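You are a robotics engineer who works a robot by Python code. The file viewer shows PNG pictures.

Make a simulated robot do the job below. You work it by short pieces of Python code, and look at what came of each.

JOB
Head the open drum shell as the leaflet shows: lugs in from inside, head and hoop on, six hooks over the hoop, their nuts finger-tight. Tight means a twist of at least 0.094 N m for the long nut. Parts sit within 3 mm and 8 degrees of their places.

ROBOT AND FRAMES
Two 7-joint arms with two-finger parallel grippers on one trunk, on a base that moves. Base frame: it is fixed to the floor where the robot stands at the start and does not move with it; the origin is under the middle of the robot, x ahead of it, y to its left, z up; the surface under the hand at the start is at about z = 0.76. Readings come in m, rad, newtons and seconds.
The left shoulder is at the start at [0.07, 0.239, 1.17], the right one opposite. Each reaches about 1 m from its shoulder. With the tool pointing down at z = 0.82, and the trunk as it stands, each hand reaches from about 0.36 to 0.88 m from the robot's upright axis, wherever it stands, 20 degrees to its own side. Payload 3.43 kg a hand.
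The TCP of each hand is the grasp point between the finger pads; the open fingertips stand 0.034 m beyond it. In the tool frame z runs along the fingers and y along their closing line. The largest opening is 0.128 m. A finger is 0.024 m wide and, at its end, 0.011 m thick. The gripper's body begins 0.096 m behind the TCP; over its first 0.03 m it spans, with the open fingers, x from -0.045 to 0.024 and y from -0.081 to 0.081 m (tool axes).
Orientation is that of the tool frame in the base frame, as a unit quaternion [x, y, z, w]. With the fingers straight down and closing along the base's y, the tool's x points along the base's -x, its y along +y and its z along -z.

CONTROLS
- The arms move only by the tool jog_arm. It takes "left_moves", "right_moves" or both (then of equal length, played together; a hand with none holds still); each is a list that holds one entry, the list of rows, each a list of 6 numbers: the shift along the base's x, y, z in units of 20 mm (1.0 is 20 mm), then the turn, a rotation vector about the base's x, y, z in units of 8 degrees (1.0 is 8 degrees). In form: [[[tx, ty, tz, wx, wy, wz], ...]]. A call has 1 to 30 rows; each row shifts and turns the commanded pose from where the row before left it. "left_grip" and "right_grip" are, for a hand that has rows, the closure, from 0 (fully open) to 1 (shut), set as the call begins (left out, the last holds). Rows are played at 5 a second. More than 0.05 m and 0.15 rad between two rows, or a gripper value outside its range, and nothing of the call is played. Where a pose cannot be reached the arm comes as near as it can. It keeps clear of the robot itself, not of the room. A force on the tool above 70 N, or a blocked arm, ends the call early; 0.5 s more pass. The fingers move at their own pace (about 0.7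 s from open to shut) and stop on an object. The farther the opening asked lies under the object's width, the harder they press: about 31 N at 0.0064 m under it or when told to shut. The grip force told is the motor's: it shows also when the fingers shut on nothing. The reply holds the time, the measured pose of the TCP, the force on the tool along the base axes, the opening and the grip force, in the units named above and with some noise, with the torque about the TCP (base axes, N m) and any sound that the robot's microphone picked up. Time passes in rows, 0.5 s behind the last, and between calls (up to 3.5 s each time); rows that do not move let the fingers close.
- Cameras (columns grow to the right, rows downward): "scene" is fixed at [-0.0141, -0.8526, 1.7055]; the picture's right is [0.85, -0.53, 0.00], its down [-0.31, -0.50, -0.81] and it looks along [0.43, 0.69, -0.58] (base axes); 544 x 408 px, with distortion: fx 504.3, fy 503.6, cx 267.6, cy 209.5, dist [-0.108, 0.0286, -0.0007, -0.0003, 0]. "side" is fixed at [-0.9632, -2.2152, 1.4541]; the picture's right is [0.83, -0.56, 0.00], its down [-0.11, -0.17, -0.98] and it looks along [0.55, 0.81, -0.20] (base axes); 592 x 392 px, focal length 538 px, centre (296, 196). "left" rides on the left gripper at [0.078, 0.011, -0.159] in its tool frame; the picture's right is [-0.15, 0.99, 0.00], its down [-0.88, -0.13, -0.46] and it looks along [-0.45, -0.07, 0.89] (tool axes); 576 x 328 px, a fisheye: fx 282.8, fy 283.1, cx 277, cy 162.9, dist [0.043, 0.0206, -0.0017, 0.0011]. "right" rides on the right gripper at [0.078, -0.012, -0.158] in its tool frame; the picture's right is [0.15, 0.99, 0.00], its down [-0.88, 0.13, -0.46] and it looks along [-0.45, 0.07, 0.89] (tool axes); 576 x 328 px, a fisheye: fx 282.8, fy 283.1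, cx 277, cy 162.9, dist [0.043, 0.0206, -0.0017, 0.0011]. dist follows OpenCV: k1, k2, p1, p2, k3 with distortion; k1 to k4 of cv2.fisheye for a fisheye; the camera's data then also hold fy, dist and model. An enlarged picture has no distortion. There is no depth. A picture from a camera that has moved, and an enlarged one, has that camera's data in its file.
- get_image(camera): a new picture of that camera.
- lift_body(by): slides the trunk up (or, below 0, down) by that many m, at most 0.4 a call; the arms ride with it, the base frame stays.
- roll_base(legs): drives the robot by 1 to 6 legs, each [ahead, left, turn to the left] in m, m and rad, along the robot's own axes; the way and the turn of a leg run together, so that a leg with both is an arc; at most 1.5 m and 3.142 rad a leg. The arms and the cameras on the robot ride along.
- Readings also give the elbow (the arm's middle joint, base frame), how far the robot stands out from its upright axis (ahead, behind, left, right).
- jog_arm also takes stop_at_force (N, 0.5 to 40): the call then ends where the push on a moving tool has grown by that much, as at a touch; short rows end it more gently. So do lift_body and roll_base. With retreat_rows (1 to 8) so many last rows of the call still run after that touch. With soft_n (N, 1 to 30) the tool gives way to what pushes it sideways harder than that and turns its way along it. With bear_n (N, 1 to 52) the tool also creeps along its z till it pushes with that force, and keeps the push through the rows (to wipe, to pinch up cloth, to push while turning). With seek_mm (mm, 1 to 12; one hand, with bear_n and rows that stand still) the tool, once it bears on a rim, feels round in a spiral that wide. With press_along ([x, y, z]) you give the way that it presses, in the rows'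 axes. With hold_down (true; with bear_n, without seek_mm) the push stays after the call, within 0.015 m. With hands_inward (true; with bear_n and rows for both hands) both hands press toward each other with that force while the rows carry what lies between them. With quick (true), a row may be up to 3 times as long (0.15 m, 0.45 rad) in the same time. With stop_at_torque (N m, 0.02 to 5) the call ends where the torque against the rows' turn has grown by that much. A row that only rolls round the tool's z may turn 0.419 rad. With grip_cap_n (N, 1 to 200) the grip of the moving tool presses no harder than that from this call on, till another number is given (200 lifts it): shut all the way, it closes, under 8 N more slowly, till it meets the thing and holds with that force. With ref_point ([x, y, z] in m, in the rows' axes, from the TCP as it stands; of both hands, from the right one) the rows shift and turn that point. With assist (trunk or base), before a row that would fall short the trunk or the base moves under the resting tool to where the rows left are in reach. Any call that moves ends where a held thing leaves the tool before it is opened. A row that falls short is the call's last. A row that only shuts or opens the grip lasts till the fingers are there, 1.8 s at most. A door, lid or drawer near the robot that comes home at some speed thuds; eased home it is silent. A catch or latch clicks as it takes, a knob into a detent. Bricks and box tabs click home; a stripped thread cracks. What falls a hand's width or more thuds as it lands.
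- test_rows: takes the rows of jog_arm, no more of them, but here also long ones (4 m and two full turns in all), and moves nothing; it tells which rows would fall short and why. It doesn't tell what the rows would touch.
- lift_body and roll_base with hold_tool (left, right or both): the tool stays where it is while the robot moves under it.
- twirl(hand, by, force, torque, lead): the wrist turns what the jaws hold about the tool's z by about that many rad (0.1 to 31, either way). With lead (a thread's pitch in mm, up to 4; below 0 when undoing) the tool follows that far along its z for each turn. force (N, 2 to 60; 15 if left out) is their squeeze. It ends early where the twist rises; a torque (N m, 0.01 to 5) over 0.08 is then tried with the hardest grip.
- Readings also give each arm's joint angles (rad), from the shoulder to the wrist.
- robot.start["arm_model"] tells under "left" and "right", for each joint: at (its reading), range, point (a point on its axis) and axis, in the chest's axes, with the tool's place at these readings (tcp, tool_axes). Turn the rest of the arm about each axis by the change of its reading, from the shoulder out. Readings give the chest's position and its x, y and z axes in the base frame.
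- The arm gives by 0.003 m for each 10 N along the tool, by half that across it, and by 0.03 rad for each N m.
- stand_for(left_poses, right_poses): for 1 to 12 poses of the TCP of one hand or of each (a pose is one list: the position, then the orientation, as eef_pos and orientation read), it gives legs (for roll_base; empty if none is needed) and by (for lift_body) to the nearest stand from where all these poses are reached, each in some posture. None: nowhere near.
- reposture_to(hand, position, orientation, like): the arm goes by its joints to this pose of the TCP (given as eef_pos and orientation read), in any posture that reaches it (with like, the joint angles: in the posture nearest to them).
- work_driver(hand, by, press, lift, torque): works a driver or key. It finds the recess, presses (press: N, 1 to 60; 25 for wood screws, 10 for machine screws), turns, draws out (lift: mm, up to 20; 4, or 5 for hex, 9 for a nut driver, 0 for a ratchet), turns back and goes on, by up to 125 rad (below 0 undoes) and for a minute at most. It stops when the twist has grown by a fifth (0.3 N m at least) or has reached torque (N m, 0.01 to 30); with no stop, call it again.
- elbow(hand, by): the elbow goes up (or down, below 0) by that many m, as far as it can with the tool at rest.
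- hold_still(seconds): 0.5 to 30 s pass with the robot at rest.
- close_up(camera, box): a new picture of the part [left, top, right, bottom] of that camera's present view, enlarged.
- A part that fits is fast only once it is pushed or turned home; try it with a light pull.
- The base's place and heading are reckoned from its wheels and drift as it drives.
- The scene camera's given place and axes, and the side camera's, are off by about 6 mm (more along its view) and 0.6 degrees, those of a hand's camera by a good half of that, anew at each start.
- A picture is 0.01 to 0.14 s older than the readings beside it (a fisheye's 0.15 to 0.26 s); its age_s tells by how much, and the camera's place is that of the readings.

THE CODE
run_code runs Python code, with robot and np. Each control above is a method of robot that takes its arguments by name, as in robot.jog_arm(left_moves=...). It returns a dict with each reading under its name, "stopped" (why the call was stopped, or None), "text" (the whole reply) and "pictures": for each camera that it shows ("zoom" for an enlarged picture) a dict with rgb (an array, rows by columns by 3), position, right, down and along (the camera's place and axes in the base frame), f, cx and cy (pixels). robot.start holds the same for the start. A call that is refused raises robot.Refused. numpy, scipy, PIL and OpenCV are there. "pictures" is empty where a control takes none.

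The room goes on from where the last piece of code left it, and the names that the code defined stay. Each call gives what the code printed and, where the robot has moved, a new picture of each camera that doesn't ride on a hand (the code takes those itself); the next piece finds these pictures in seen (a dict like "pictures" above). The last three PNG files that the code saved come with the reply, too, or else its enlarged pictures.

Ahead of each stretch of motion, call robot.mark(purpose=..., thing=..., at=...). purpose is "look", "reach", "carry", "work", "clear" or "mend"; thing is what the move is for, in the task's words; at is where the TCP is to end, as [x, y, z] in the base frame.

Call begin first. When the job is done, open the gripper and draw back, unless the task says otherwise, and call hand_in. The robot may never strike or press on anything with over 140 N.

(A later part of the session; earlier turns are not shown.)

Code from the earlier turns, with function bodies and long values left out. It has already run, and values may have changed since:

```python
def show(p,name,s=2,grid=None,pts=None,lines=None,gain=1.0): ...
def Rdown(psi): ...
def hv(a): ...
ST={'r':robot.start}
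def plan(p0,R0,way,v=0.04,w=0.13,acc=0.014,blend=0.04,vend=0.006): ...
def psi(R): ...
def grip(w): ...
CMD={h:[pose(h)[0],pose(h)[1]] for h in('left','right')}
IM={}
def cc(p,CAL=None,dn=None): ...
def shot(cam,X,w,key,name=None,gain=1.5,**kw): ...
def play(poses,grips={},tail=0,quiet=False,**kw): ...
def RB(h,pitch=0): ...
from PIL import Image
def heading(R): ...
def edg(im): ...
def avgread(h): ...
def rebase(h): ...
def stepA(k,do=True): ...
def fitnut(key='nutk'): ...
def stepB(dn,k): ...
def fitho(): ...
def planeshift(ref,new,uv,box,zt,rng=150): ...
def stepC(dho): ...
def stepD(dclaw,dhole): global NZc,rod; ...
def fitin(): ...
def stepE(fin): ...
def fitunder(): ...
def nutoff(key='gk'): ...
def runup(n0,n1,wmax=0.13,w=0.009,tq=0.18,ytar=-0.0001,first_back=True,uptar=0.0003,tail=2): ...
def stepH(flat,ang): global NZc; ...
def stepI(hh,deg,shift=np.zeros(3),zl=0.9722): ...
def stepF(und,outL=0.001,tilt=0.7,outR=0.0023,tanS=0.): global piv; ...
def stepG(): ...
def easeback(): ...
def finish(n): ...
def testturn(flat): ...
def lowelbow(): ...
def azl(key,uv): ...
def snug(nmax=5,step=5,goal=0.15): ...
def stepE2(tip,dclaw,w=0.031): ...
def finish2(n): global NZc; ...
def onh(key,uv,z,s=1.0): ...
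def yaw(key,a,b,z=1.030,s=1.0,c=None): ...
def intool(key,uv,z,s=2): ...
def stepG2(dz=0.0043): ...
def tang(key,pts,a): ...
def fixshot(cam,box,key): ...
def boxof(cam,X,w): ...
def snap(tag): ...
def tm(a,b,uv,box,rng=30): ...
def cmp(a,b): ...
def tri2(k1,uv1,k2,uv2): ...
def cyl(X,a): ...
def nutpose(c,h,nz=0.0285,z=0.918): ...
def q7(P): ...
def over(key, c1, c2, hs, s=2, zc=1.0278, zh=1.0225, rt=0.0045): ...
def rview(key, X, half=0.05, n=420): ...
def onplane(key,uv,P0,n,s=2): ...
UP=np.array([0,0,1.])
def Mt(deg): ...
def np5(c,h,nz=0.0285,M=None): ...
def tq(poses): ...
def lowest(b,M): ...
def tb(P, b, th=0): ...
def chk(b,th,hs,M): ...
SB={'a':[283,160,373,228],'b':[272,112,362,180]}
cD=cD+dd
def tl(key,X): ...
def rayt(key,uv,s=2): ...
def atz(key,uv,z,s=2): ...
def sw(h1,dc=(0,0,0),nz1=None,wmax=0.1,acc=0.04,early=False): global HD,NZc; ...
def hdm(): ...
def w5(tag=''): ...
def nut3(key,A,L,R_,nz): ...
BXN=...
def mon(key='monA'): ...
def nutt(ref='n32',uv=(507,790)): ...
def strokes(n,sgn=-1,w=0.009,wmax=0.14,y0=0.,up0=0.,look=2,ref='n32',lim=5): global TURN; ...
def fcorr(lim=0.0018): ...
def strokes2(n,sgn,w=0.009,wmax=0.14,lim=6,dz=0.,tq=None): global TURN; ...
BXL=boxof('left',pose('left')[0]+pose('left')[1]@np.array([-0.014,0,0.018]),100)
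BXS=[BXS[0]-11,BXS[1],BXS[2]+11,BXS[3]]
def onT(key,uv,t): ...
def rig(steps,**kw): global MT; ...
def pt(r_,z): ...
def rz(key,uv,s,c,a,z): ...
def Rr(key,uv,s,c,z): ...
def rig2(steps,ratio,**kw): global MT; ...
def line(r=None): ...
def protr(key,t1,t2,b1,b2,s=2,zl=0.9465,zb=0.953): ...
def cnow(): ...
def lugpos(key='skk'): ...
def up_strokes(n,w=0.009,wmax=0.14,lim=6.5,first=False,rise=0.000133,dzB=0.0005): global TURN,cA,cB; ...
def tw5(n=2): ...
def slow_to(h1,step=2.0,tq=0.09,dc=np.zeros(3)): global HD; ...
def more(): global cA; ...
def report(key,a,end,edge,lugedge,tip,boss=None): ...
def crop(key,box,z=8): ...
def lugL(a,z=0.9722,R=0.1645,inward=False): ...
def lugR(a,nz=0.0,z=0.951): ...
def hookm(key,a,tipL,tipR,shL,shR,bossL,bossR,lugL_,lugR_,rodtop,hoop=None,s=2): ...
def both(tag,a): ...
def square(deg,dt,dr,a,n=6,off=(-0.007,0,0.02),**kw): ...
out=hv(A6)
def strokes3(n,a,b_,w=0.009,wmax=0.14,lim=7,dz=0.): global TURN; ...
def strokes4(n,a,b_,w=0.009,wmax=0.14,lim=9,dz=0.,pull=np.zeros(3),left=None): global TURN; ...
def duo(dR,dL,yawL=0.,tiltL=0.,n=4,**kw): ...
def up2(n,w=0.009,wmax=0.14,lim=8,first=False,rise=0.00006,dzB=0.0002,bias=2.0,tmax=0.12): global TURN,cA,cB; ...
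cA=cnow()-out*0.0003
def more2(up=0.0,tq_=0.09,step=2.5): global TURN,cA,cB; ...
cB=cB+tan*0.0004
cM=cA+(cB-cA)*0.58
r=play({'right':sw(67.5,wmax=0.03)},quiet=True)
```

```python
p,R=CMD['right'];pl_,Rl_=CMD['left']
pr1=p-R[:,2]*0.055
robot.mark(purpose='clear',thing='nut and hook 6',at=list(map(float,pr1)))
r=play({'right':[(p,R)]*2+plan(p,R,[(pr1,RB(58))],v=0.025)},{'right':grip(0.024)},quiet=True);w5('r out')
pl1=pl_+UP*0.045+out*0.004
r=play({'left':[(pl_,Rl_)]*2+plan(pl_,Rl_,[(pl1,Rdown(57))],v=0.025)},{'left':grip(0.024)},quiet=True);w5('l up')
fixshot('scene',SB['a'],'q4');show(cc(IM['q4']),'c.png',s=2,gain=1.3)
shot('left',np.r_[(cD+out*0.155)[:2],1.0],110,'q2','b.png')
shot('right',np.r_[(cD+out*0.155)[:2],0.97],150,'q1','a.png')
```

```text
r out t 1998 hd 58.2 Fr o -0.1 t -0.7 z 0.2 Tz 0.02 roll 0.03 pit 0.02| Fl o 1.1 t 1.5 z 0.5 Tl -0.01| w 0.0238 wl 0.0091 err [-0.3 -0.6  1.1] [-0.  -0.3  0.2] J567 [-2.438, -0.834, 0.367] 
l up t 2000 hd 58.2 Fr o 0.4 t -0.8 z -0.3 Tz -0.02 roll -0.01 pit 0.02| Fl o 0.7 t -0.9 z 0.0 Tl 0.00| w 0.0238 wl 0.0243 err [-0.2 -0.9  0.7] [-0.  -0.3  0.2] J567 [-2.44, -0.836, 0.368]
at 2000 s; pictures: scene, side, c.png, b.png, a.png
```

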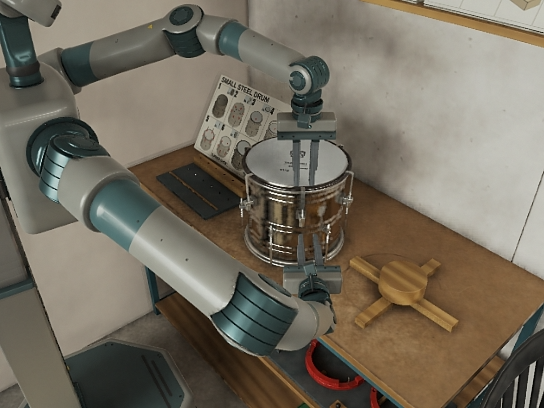

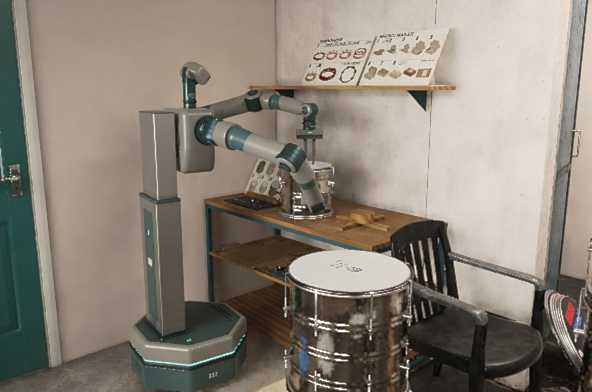

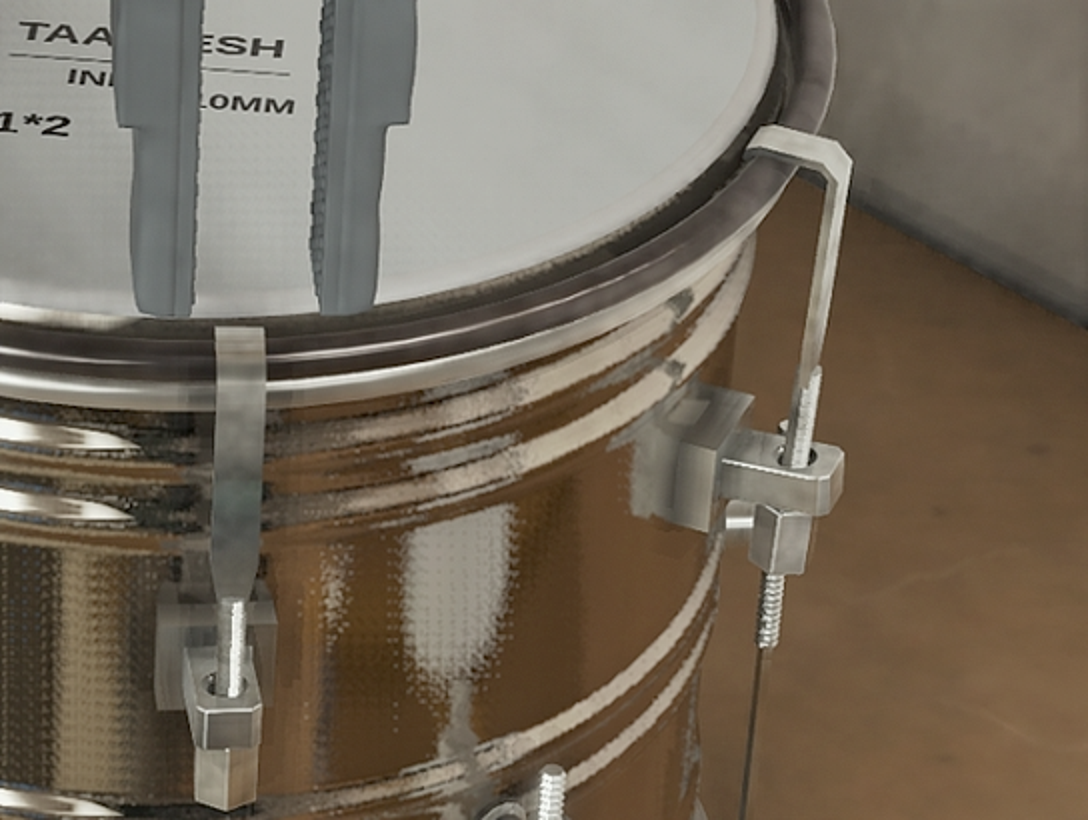

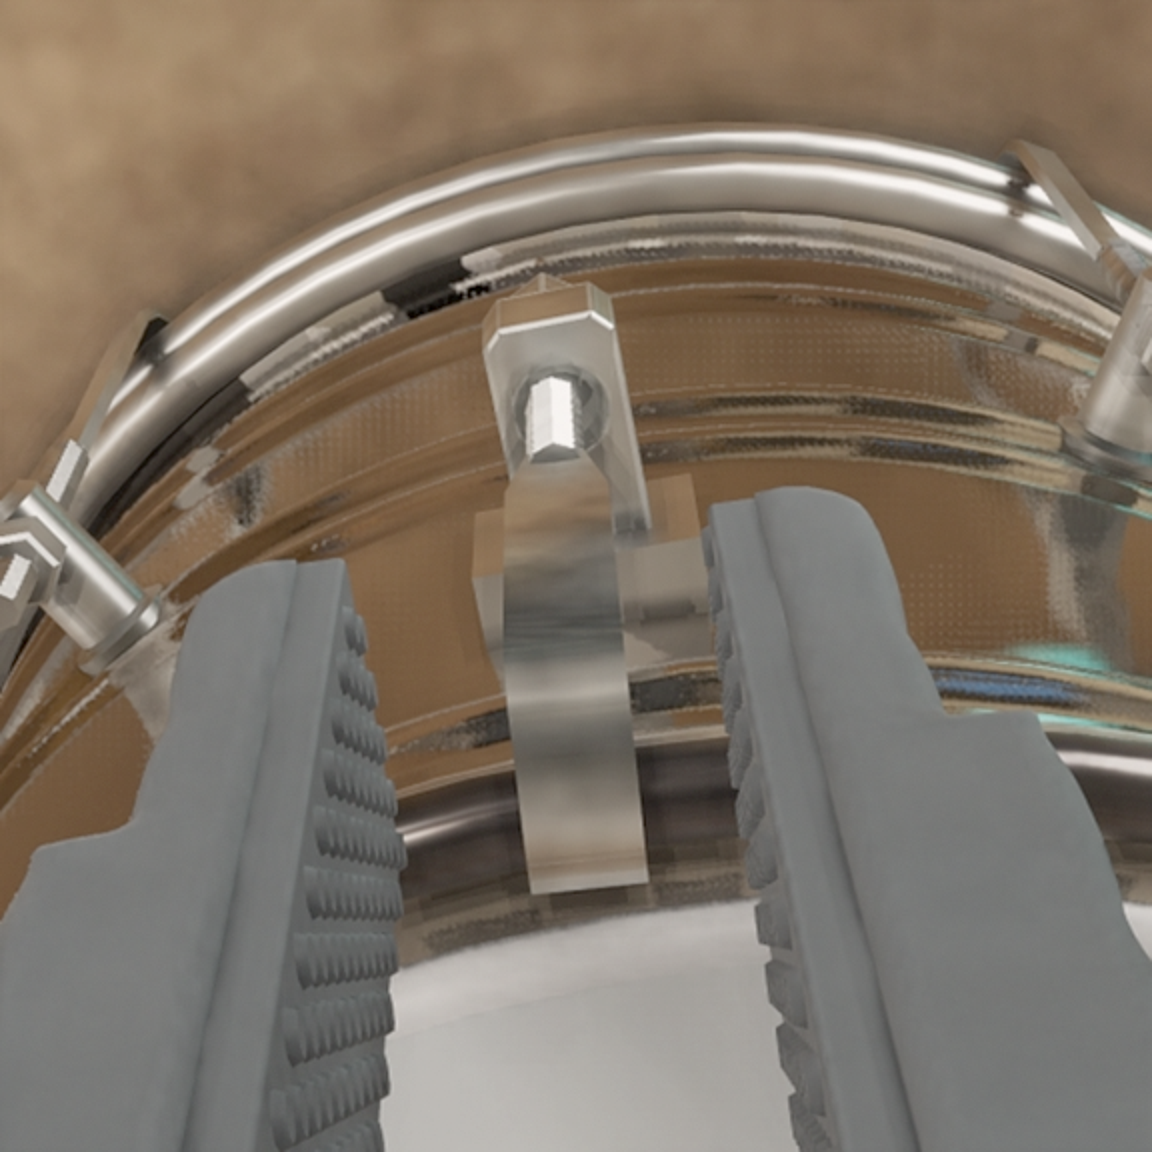

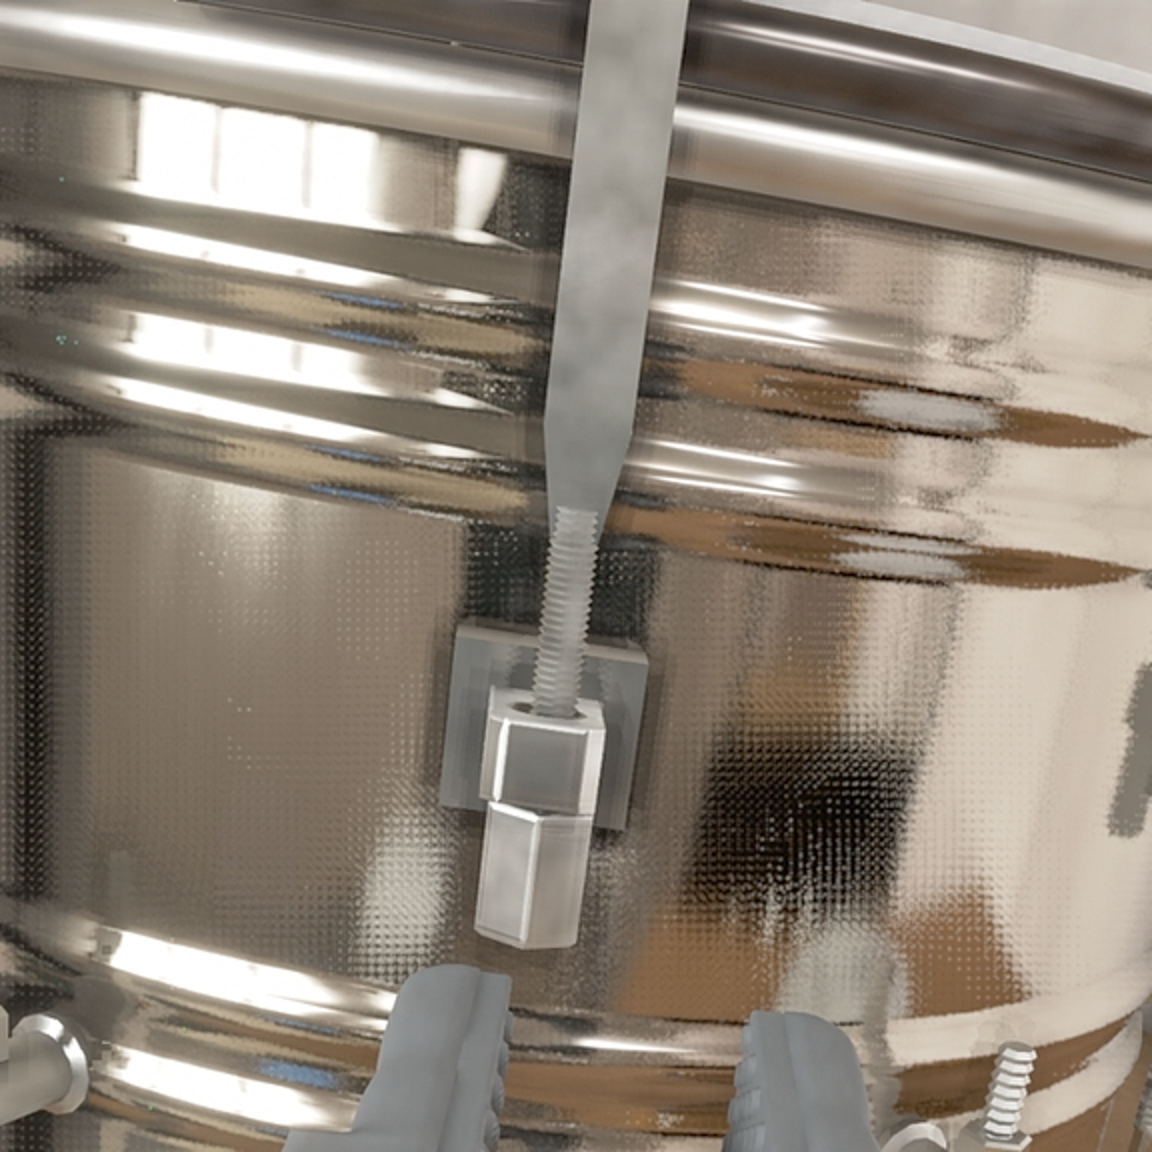

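```python
report('q2',240.8,[(531,893),(648,882)],[(628,700),(646,855)],[(652,527),(613,329)],[(499,332),(592,319)])
fixshot('scene',SB['b'],'q5');show(cc(IM['q5']),'a.png',s=2,gain=1.3)
fixshot('scene',BXS,'q6');show(cc(IM['q6']),'b.png',s=1.5,gain=1.3)
shot('left',np.r_[(cD+hv(61.5)*0.155)[:2],1.02],70,'q7','c.png')
```

```text
q2 width 10.1 ang 241.7 R 138.7 yaw(ccw) -5.4
  side edge yaw -3.3
  claw end r 138.7 t 2.1 z 1027.8
  lug yaw 1.4  at boss r 141.5 t -7.3 z 947.5 tip r 165.9 t 0.3 z 948.5 stands out 24.4
at 2000 s; pictures: a.png, b.png, c.png
```

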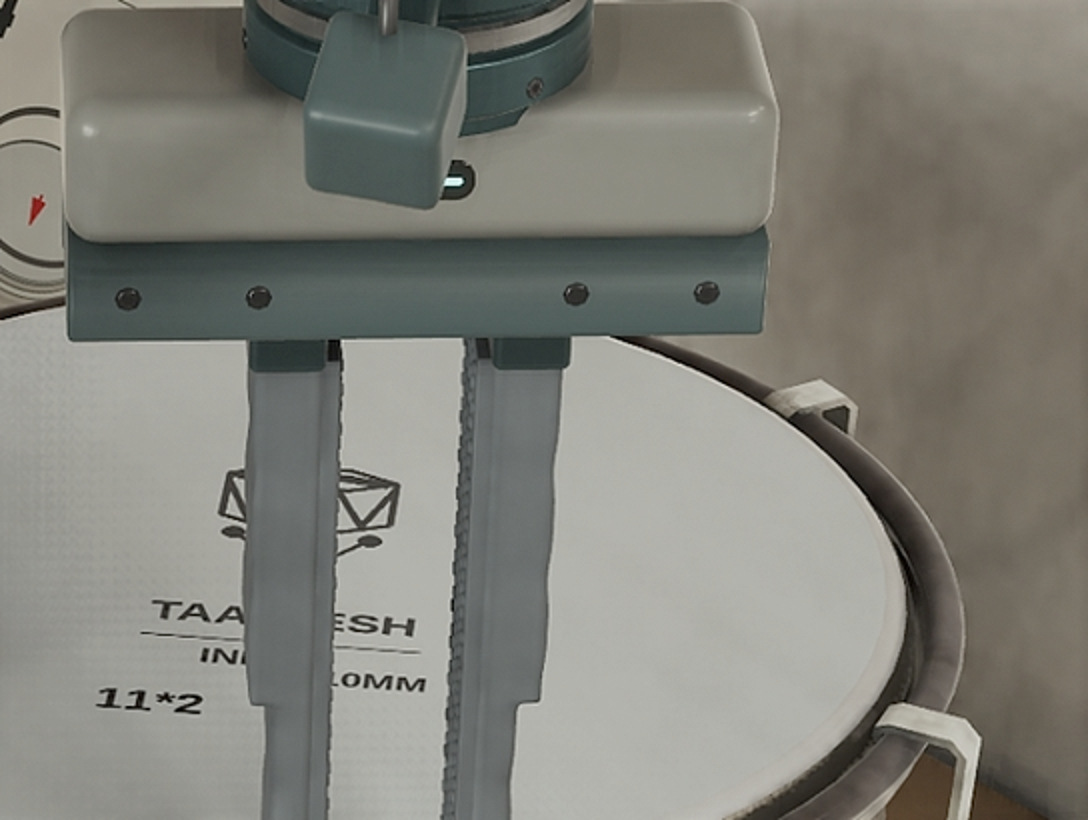

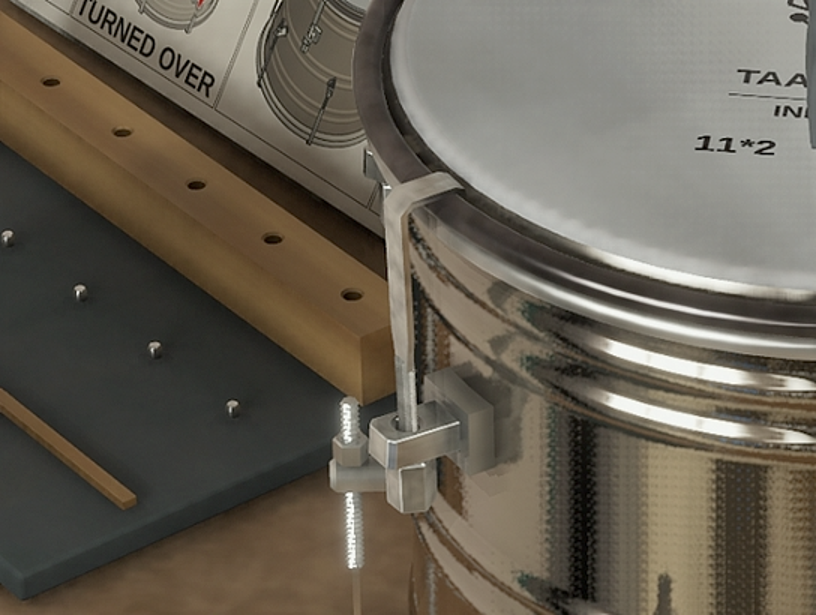

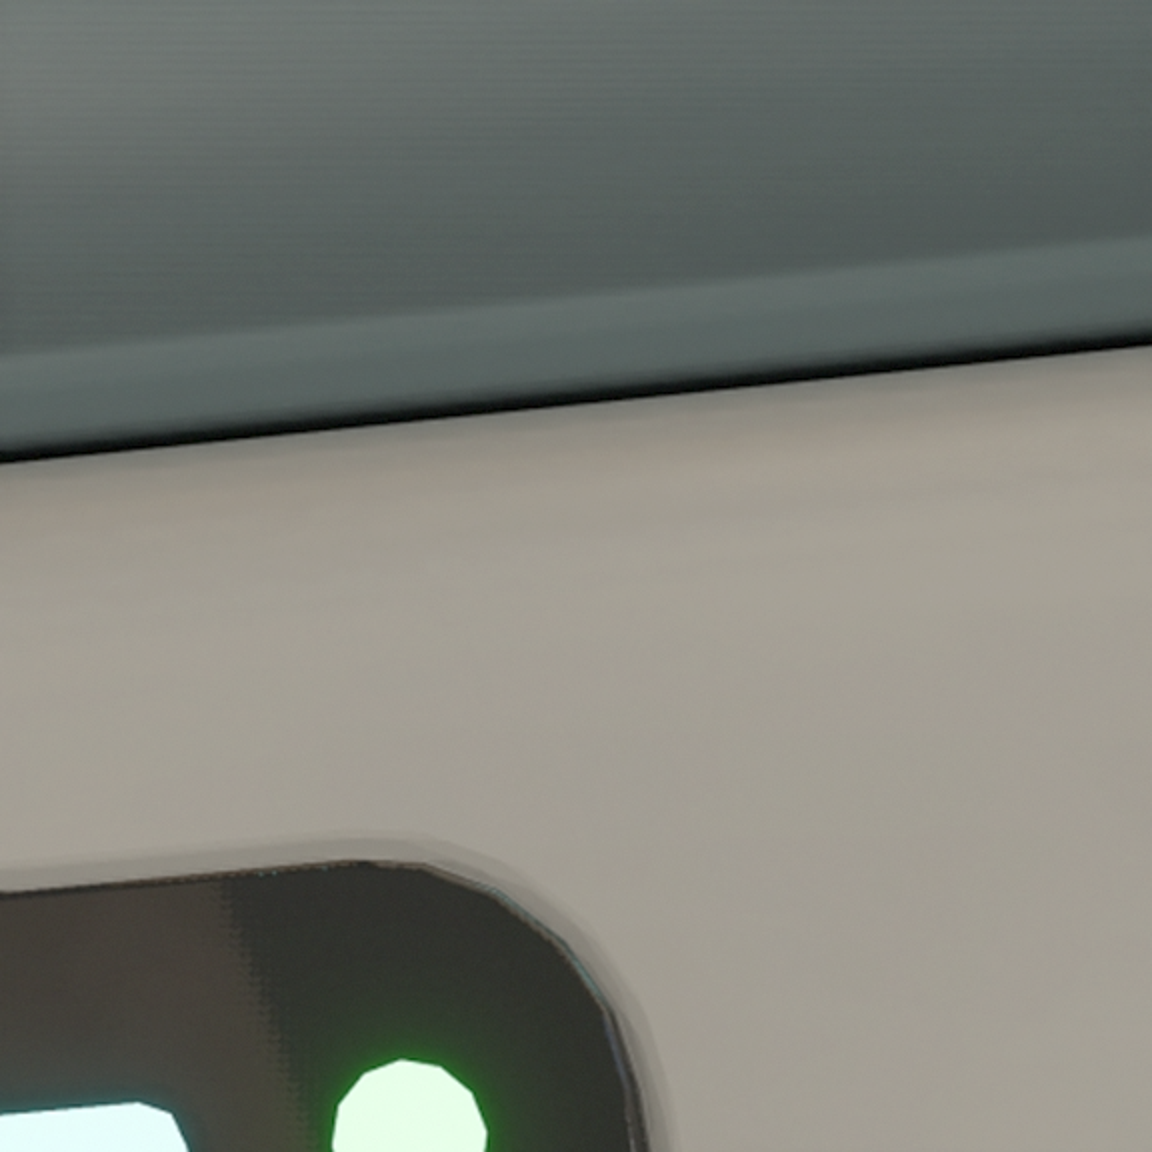

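```python
pl_,Rl_=CMD['left'];pr_,Rr_=CMD['right']
pA,RA=lugL(61.5,z=1.085,R=0.168)
mid=np.r_[(cD+hv(150)*0.03)[:2],1.097]
PL=plan(pl_,Rl_,[(mid,Rdown(-31),0.1),(pA,RA)],v=0.035,w=0.14)
way=[(np.r_[(cD+hv(a)*0.243)[:2],z],RB(a-180),0.05) for a,z in((220,0.932),(200,0.947))]+[(np.r_[(cD+hv(182)*0.232)[:2],0.954],RB(2))]
PR=plan(pr_,Rr_,way,v=0.03,w=0.09)
print(len(PL),len(PR));print(tq({'left':PL,'right':PR}))
print(robot.start['arm_model']['left'][-1] if isinstance(robot.start['arm_model']['left'],list) else robot.start['arm_model']['left'])
print(ST['r']['left_joint angles'],ST['r']['right_joint angles'])
```

```text
24 13
every row is in reach
{'at': [0.42202, 1.88478, -0.34086, 1.95128, 1.87152, -1.55264, 0.26093], 'range': [[-1.15192, 2.96706], [-0.40143, 2.56563], [-2.56563, 2.56563], [0.03491, 2.51327], [-2.86234, 2.86234], [-2.00713, 2.00713], [-3.00197, 3.00197]], 'point': [[0.0665, 0.1609, 0.0009], [0.0665, 0.237, 0.0011], [0.0501, 0.3592, 0.0375], [0.0443, 0.6476, 0.1257], [0.1565, 0.6499, 0.1341], [0.3776, 0.591, 0.131], [0.3779, 0.5911, 0.076]], 'axis': [[0.0, -1.0, -0.0021], [0.9111, -0.0009, 0.4123], [0.1273, -0.9505, -0.2834], [0.065, 0.2931, -0.9539], [-0.9662, 0.2573, 0.0133], [-0.2574, -0.9663, -0.0038], [-0.0057, -0.0025, 1.0]], 'slides': [False, False, False, False, False, False, False], 'tcp': [0.379, 0.5916, -0.105], 'tool_axes': [[-1.0, -0.0006, -0.0057], [-0.0006, 1.0, 0.0025], [0.0057, 0.0025, -1.0]]}
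[1.922, -0.375, -1.885, 0.979, 2.077, -1.41, 2.285] [1.121, 1.251, -1.948, 1.717, -2.44, -0.836, 0.368]
at 2000 s; pictures: scene, side
```

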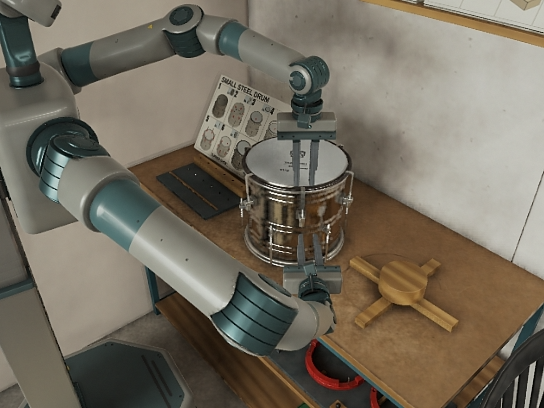

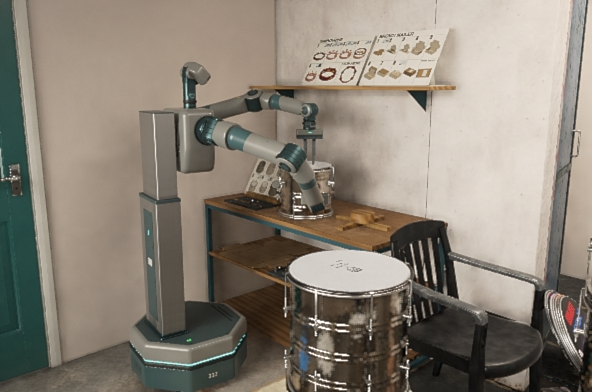

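```python
robot.mark(purpose='mend',thing='lugs, to turn the drum for hook 3',at=list(map(float,pA)))
PR2=plan(pr_,Rr_,way,v=0.018,w=0.06)
r=play({'left':PL,'right':PR2},{'left':grip(0.034),'right':grip(0.034)})
shot('left',np.r_[(cD+hv(61.5)*0.158)[:2],1.0],110,'h3a','a.png')
shot('right',np.r_[(cD+hv(182)*0.16)[:2],0.96],150,'h5a','b.png')
fixshot('scene',SB['b'],'q5');show(cc(IM['q5']),'c.png',s=2,gain=1.3)
```

```text
l t 2005.3 p [0.7581 0.2712 1.0837] psi -116.6 F [0.0, 0.0, -0.6] T [0.01, 0.0, 0.01] w 0.0341 0.1 err [-1.4  2.2 -1.3] [-0.6  1.1  1.9] rows 24
r t 2005.3 p [0.4466 0.1144 0.955 ] psi -165.0 F [0.8, 0.2, 0.7] T [-0.02, 0.02, 0.01] w 0.0338 0.0 err [-0.9  1.1  1. ] [-0.1  0.3  0. ] rows 24
  >> stops so far: 1
at 2005 s; pictures: scene, side, a.png, b.png, c.png
```

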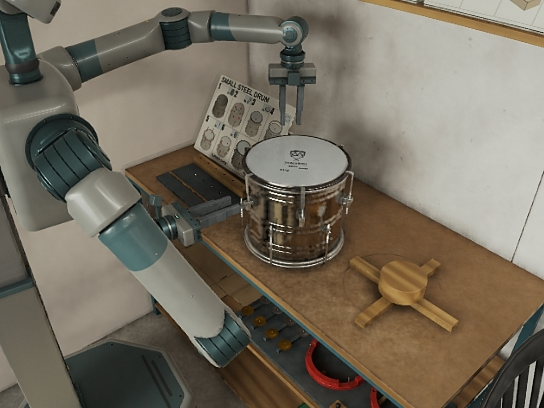

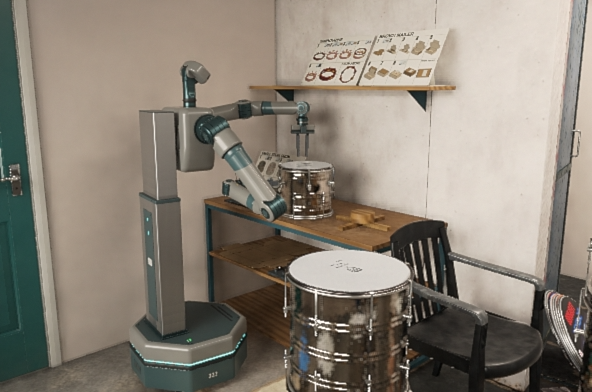

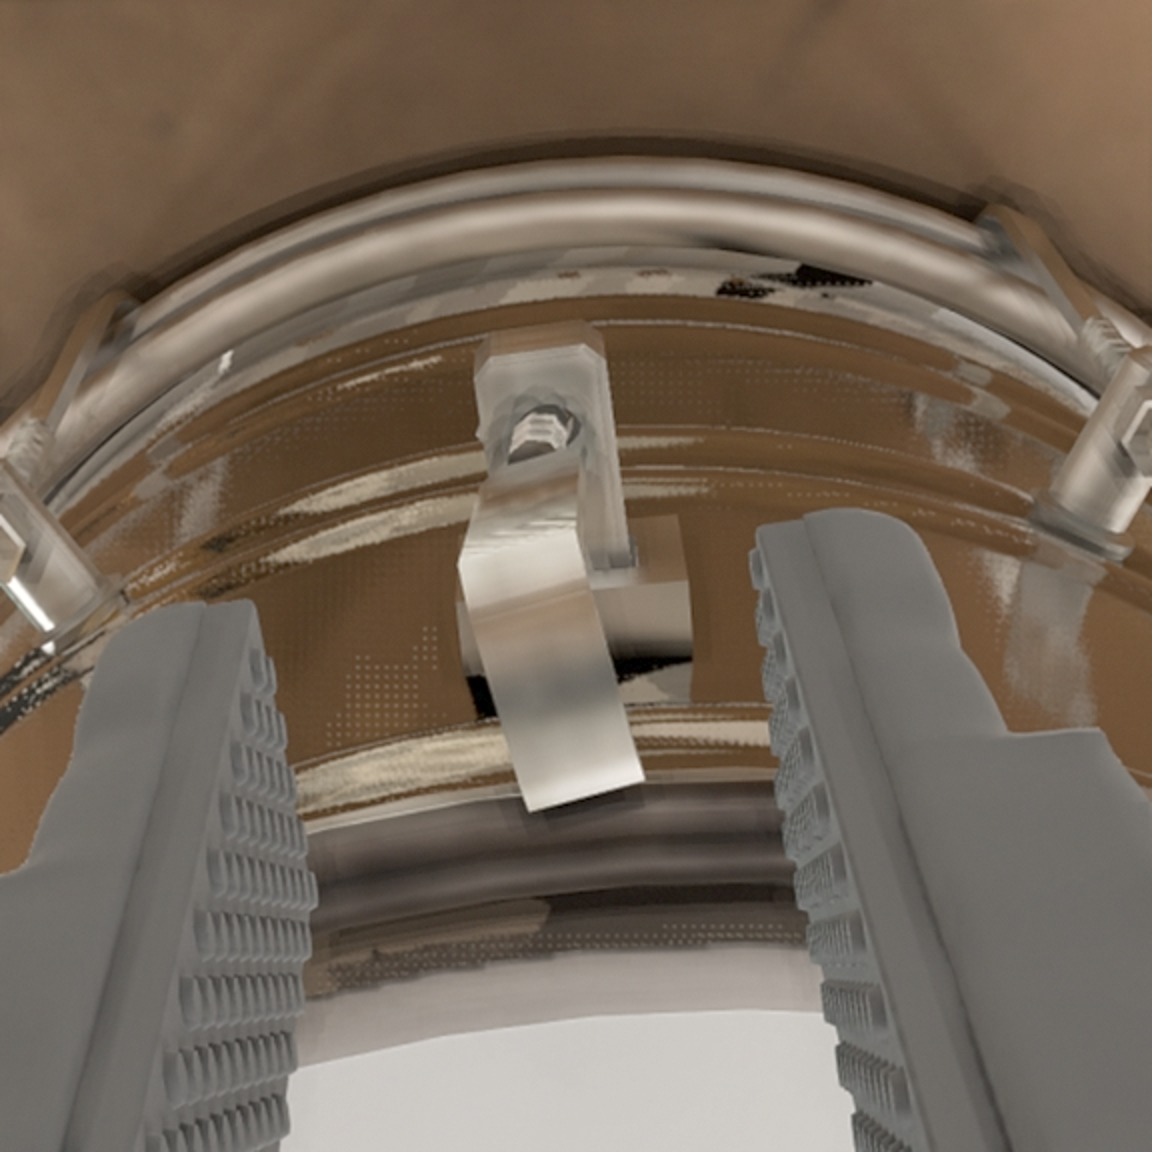

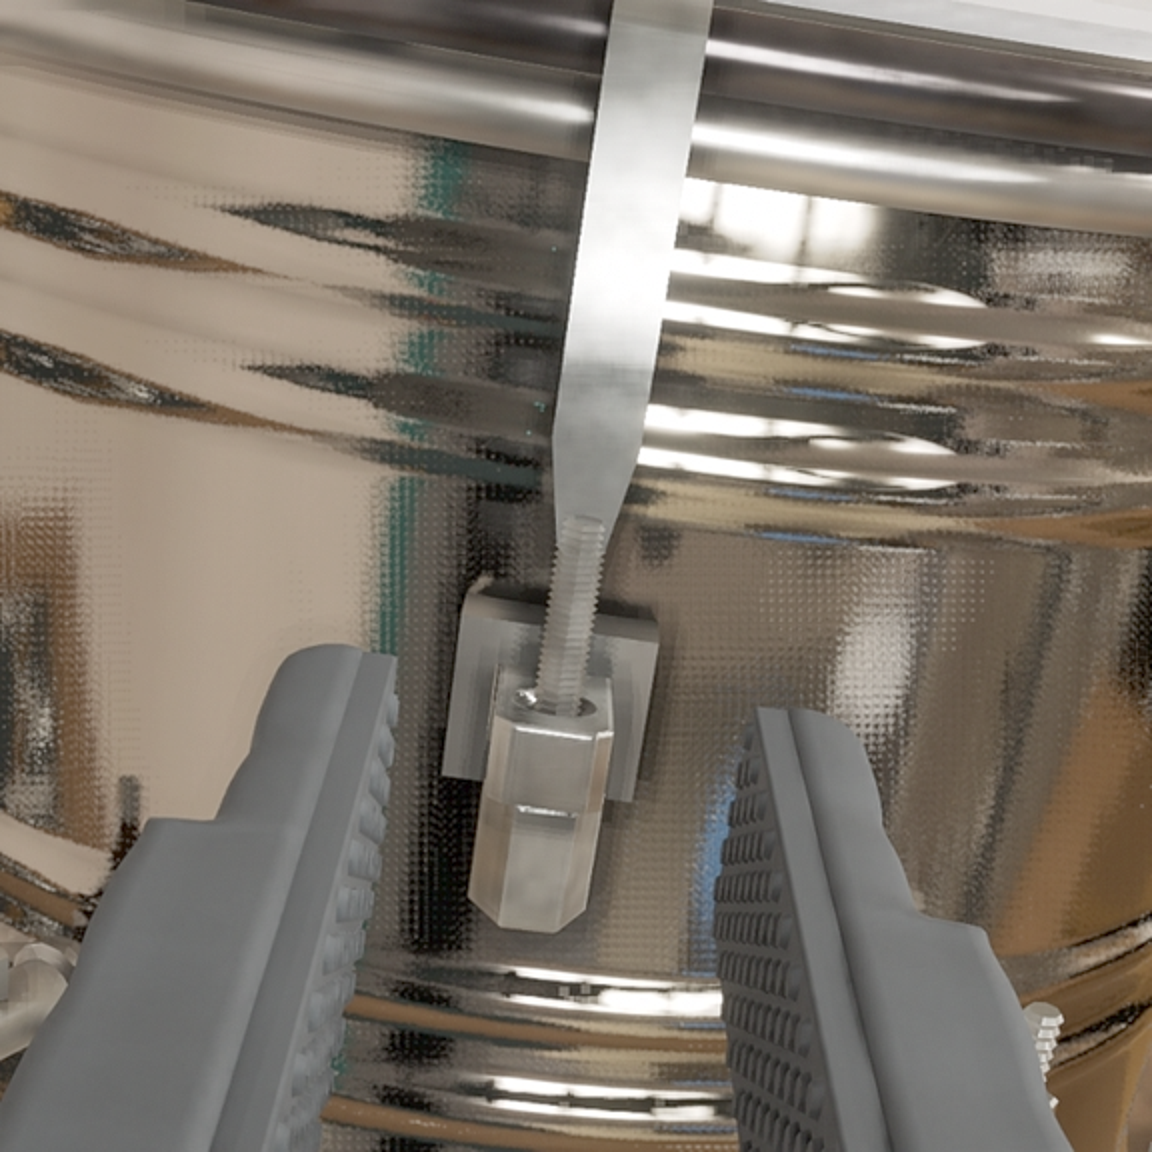

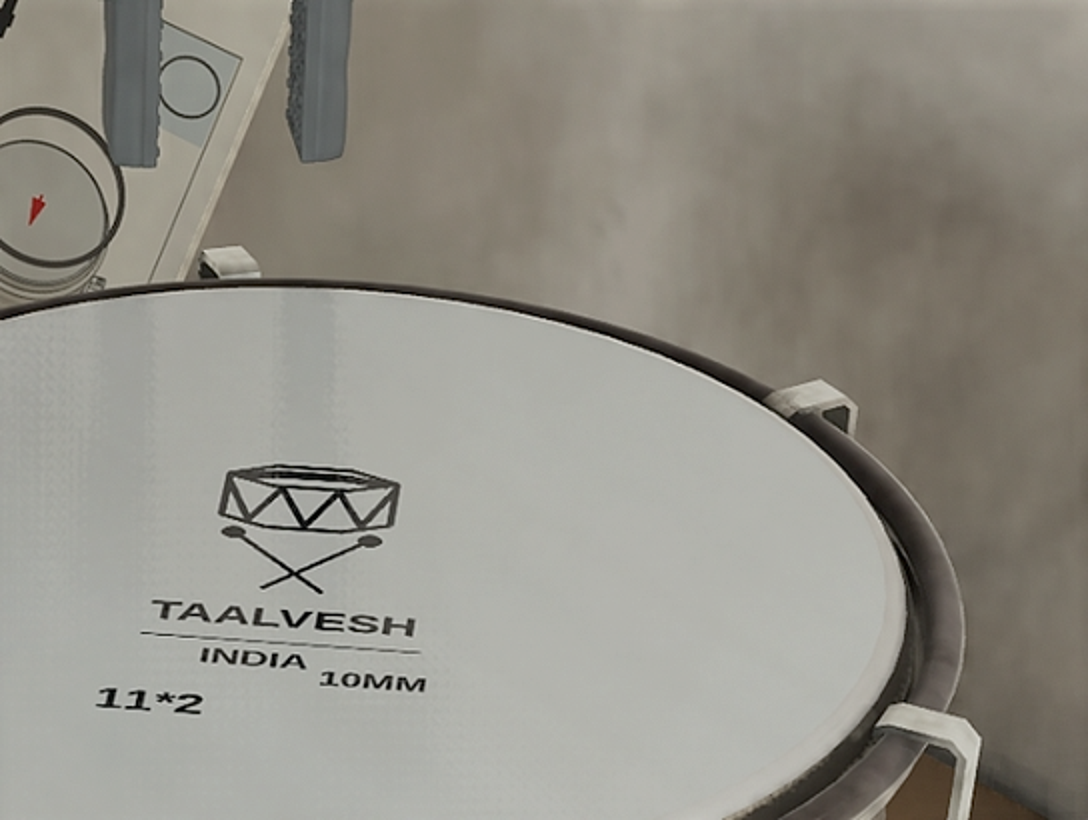

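```python
shot('left',np.r_[(cD+hv(61.5)*0.158)[:2],1.0],110,'h3b','a.png')
k=IM['h3b'];print(k['tcp'],psi(k['R']),IM['h3a']['tcp'],psi(IM['h3a']['R']),CMD['left'][0])
# right: lug tip front face
k=IM['h5a'];print(k['tcp'],heading(k['R']))
P0=np.r_[(cD+hv(182)*0.1700)[:2],0.94]
for uv in[(517,733),(594,741),(515,800),(586,808)]: print(cyl(onplane('h5a',uv,P0,hv(182)),182))
P0=np.r_[(cD+hv(182)*0.145)[:2],0.94]
for uv in[(463,618),(658,641),(444,776),(633,800)]: print('boss',cyl(onplane('h5a',uv,P0,hv(182)),182))
print(cyl(k['tcp'],182),cyl(CMD['right'][0],182))
```

```text
[0.7574 0.2707 1.0842] -116.59279501072916 [0.7574 0.2707 1.0842] -116.59279501072916 [0.7595 0.269  1.085 ]
[0.4464 0.1139 0.9534] 2.050451073656429
r 170.0 t -5.2 z 947.2
r 170.0 t 3.8 z 947.6
r 170.0 t -4.4 z 938.8
r 170.0 t 4.0 z 939.0
boss r 145.0 t -13.5 z 951.7
boss r 145.0 t 11.2 z 952.3
boss r 145.0 t -13.5 z 930.0
boss r 145.0 t 11.4 z 930.2
r 233.0 t -0.6 z 953.4 r 232.0 t -0.0 z 954.0
at 2005 s; pictures: a.png
```

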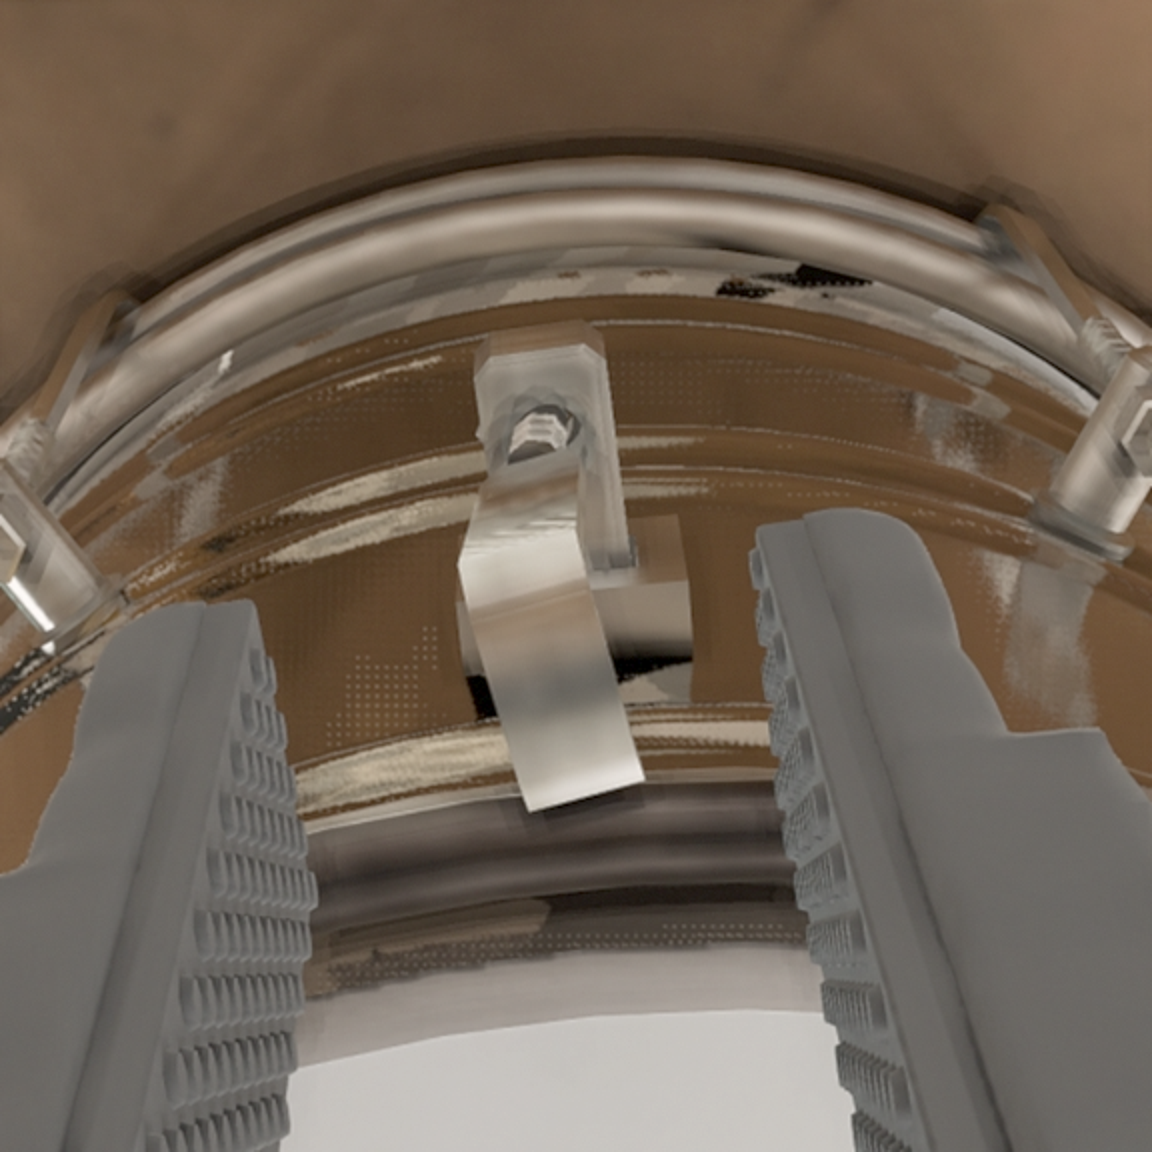

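```python
print(ST['r']['left_joint angles'],ST['r']['right_joint angles'],IM['h3b'].get('age_s'),IM['h3b']['raw'].get('age_s'))
report('h3b',61.5,[(529,811),(644,779)],[(585,575),(640,760)],[(626,560),(600,360)],[(492,357),(583,345)])
for nme,uv,z in[('boss L',(460,603),0.953),('boss R',(686,580),0.953),('shL',(461,565),1.031),('shR',(577,533),1.031),('hoop',(650,785),1.022)]:
    X=onh('h3b',uv,z,2);k=IM['h3b'];print(nme,cyl(X,61.5),'tool',(k['R'].T@(X-k['tcp'])*1e3).round(1))
X=(onh('h3b',(492,357),0.9485,2)+onh('h3b',(583,345),0.9485,2))/2;print('tip tool',(k['R'].T@(X-k['tcp'])*1e3).round(1))
```

```text
[1.728, 0.168, -1.67, 1.038, 1.759, -1.585, -1.169] [0.468, 0.607, -1.67, 2.442, -1.182, -1.712, -1.782] 0.214 0.214
h3b width 9.8 ang 61.4 R 151.1 yaw(ccw) 10.6
  side edge yaw 10.1
  claw end r 151.1 t -0.2 z 1027.8
  lug yaw 1.8  at boss r 142.4 t -5.7 z 947.5 tip r 166.5 t 1.4 z 948.5 stands out 24.1
boss L r 141.5 t 12.5 z 953.0 tool [-24.1  -9.4 131.8]
boss R r 141.4 t -11.8 z 953.0 tool [-25.1  14.9 131.6]
shL r 173.0 t 7.5 z 1031.0 tool [ 5.7 -4.1 53.2]
shR r 174.6 t -1.7 z 1031.0 tool [ 7.   5.1 53.1]
hoop r 148.8 t -5.5 z 1022.0 tool [-18.7   8.1  62.5]
tip tool [  0.6   2.6 135.7]
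at 2005 s; pictures: none, as the robot has not moved
```

```python
pr_,Rr_=CMD['right']
up_=[(np.r_[(cD+hv(182)*0.235)[:2],1.03],RB(2,45),0.05),(np.r_[(cD+hv(182)*0.168)[:2],1.085],Rdown(2))]
P1=plan(pr_,Rr_,up_,v=0.06,w=0.25)
PRt=P1+[lugL(182)]+[lugL(a) for a in np.linspace(182,302,9)[1:]]
PLt=[tuple(CMD['left'])]*len(P1)+[lugL(61.8)]+[lugL(a) for a in np.linspace(61.8,181.8,9)[1:]]
print(len(PRt),tq({'left':PLt,'right':PRt}))
PRt=[lugR(182)]+[lugR(a) for a in np.linspace(182,242,5)[1:]]
PLt=[lugL(61.8)]+[lugL(a) for a in np.linspace(61.8,121.8,5)[1:]]
print(tq({'left':PLt,'right':PRt}))
print([k for k in IM.keys()][-60:])
```

```text
29 right hand would fall short: row 2, 3, 4, 5, 6, 7, 8, 9, 10, 11, 12, 13, 14, 15, 16, 17, 18, 19, 20, 21, 22, 23, 24, 25, 26, 27, 28, 29 (row 2: joint 4 at its end (1 is at the shoulder); short by 0.009 m and 0.087 rad; another posture of the arm reaches the last pose; with assist the robot looks for a place from which the rows are in reach)
every row is in reach
['nB', 'lk8', 'nB2', 'lk9', 'nB3', 'lk10', 'nA2', 'nB4', 'lk11', 'nB5', 'lk12', 'nB6', 'lk13', 'nB7', 'lk14', 'lk15', 'fin5', 'f5', 'mon2a', 'mon2b', 'sk8', 'f6', 'h3s3', 'f6r', 'mon3a', 'q6a', 'q5r', 'q5r2', 'q6b', 'q6c', 'mon4a', 'q6d', 'mon5a', 'r6a', 'r6b', 'r6c', 'q6e', 'r6d', 'q6f', 'mon6a', 'r6e', 'q6g', 'mon7a', 'r6f', 'q6h', 'mon8a', 'r6g', 'q6i', 'mon9a', 'r6h', 'q6j', 'mon10a', 'q1', 'q2', 'q3', 'q4', 'q5', 'q6', 'q7', 'h5a']
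at 2005 s; pictures: scene, side
```

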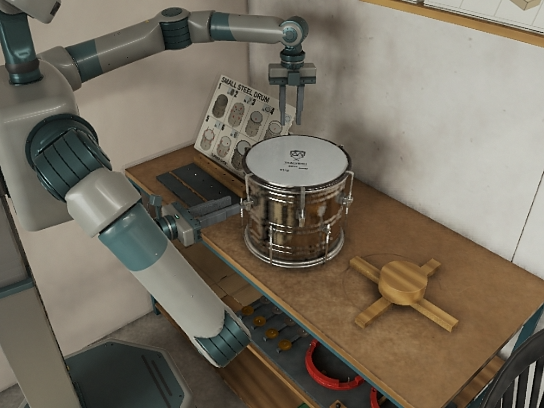

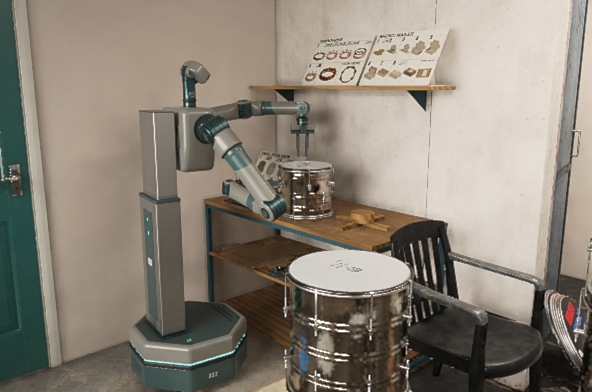

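```python
def pair(keys,box,name,z=6,gain=1.3):
    ims=[crop(k,box,z) for k in keys];W=sum(i.width for i in ims);o=Image.new('RGB',(W,ims[0].height));x=0
    for i in ims: o.paste(i,(x,0));x+=i.width
    a=255*(np.asarray(o)/255.)**(1/gain);Image.fromarray(a.astype(np.uint8)).save(name)
pair(['sk8','q6'],(235,100,345,350),'a.png',z=5)
print(tm('sk8','q6',(570,260),(-60,-40,60,40)),tm('sk8','q6',(530,590),(-40,-40,40,40)),tm('sk8','q6',(640,560),(-30,-60,34,80)))
pair(['mon0a','mon2a','q4'],(350,50,440,300),'b.png',z=5)
pair(['mon2b','q5'],(370,170,460,240),'c.png',z=7)
```

```text
(array([-0.9, -2.2]), 0.84) (array([ 4.2, -4.3]), 0.86) (array([ 1.3, -2.4]), 0.78)
at 2005 s; pictures: a.png, b.png, c.png
```

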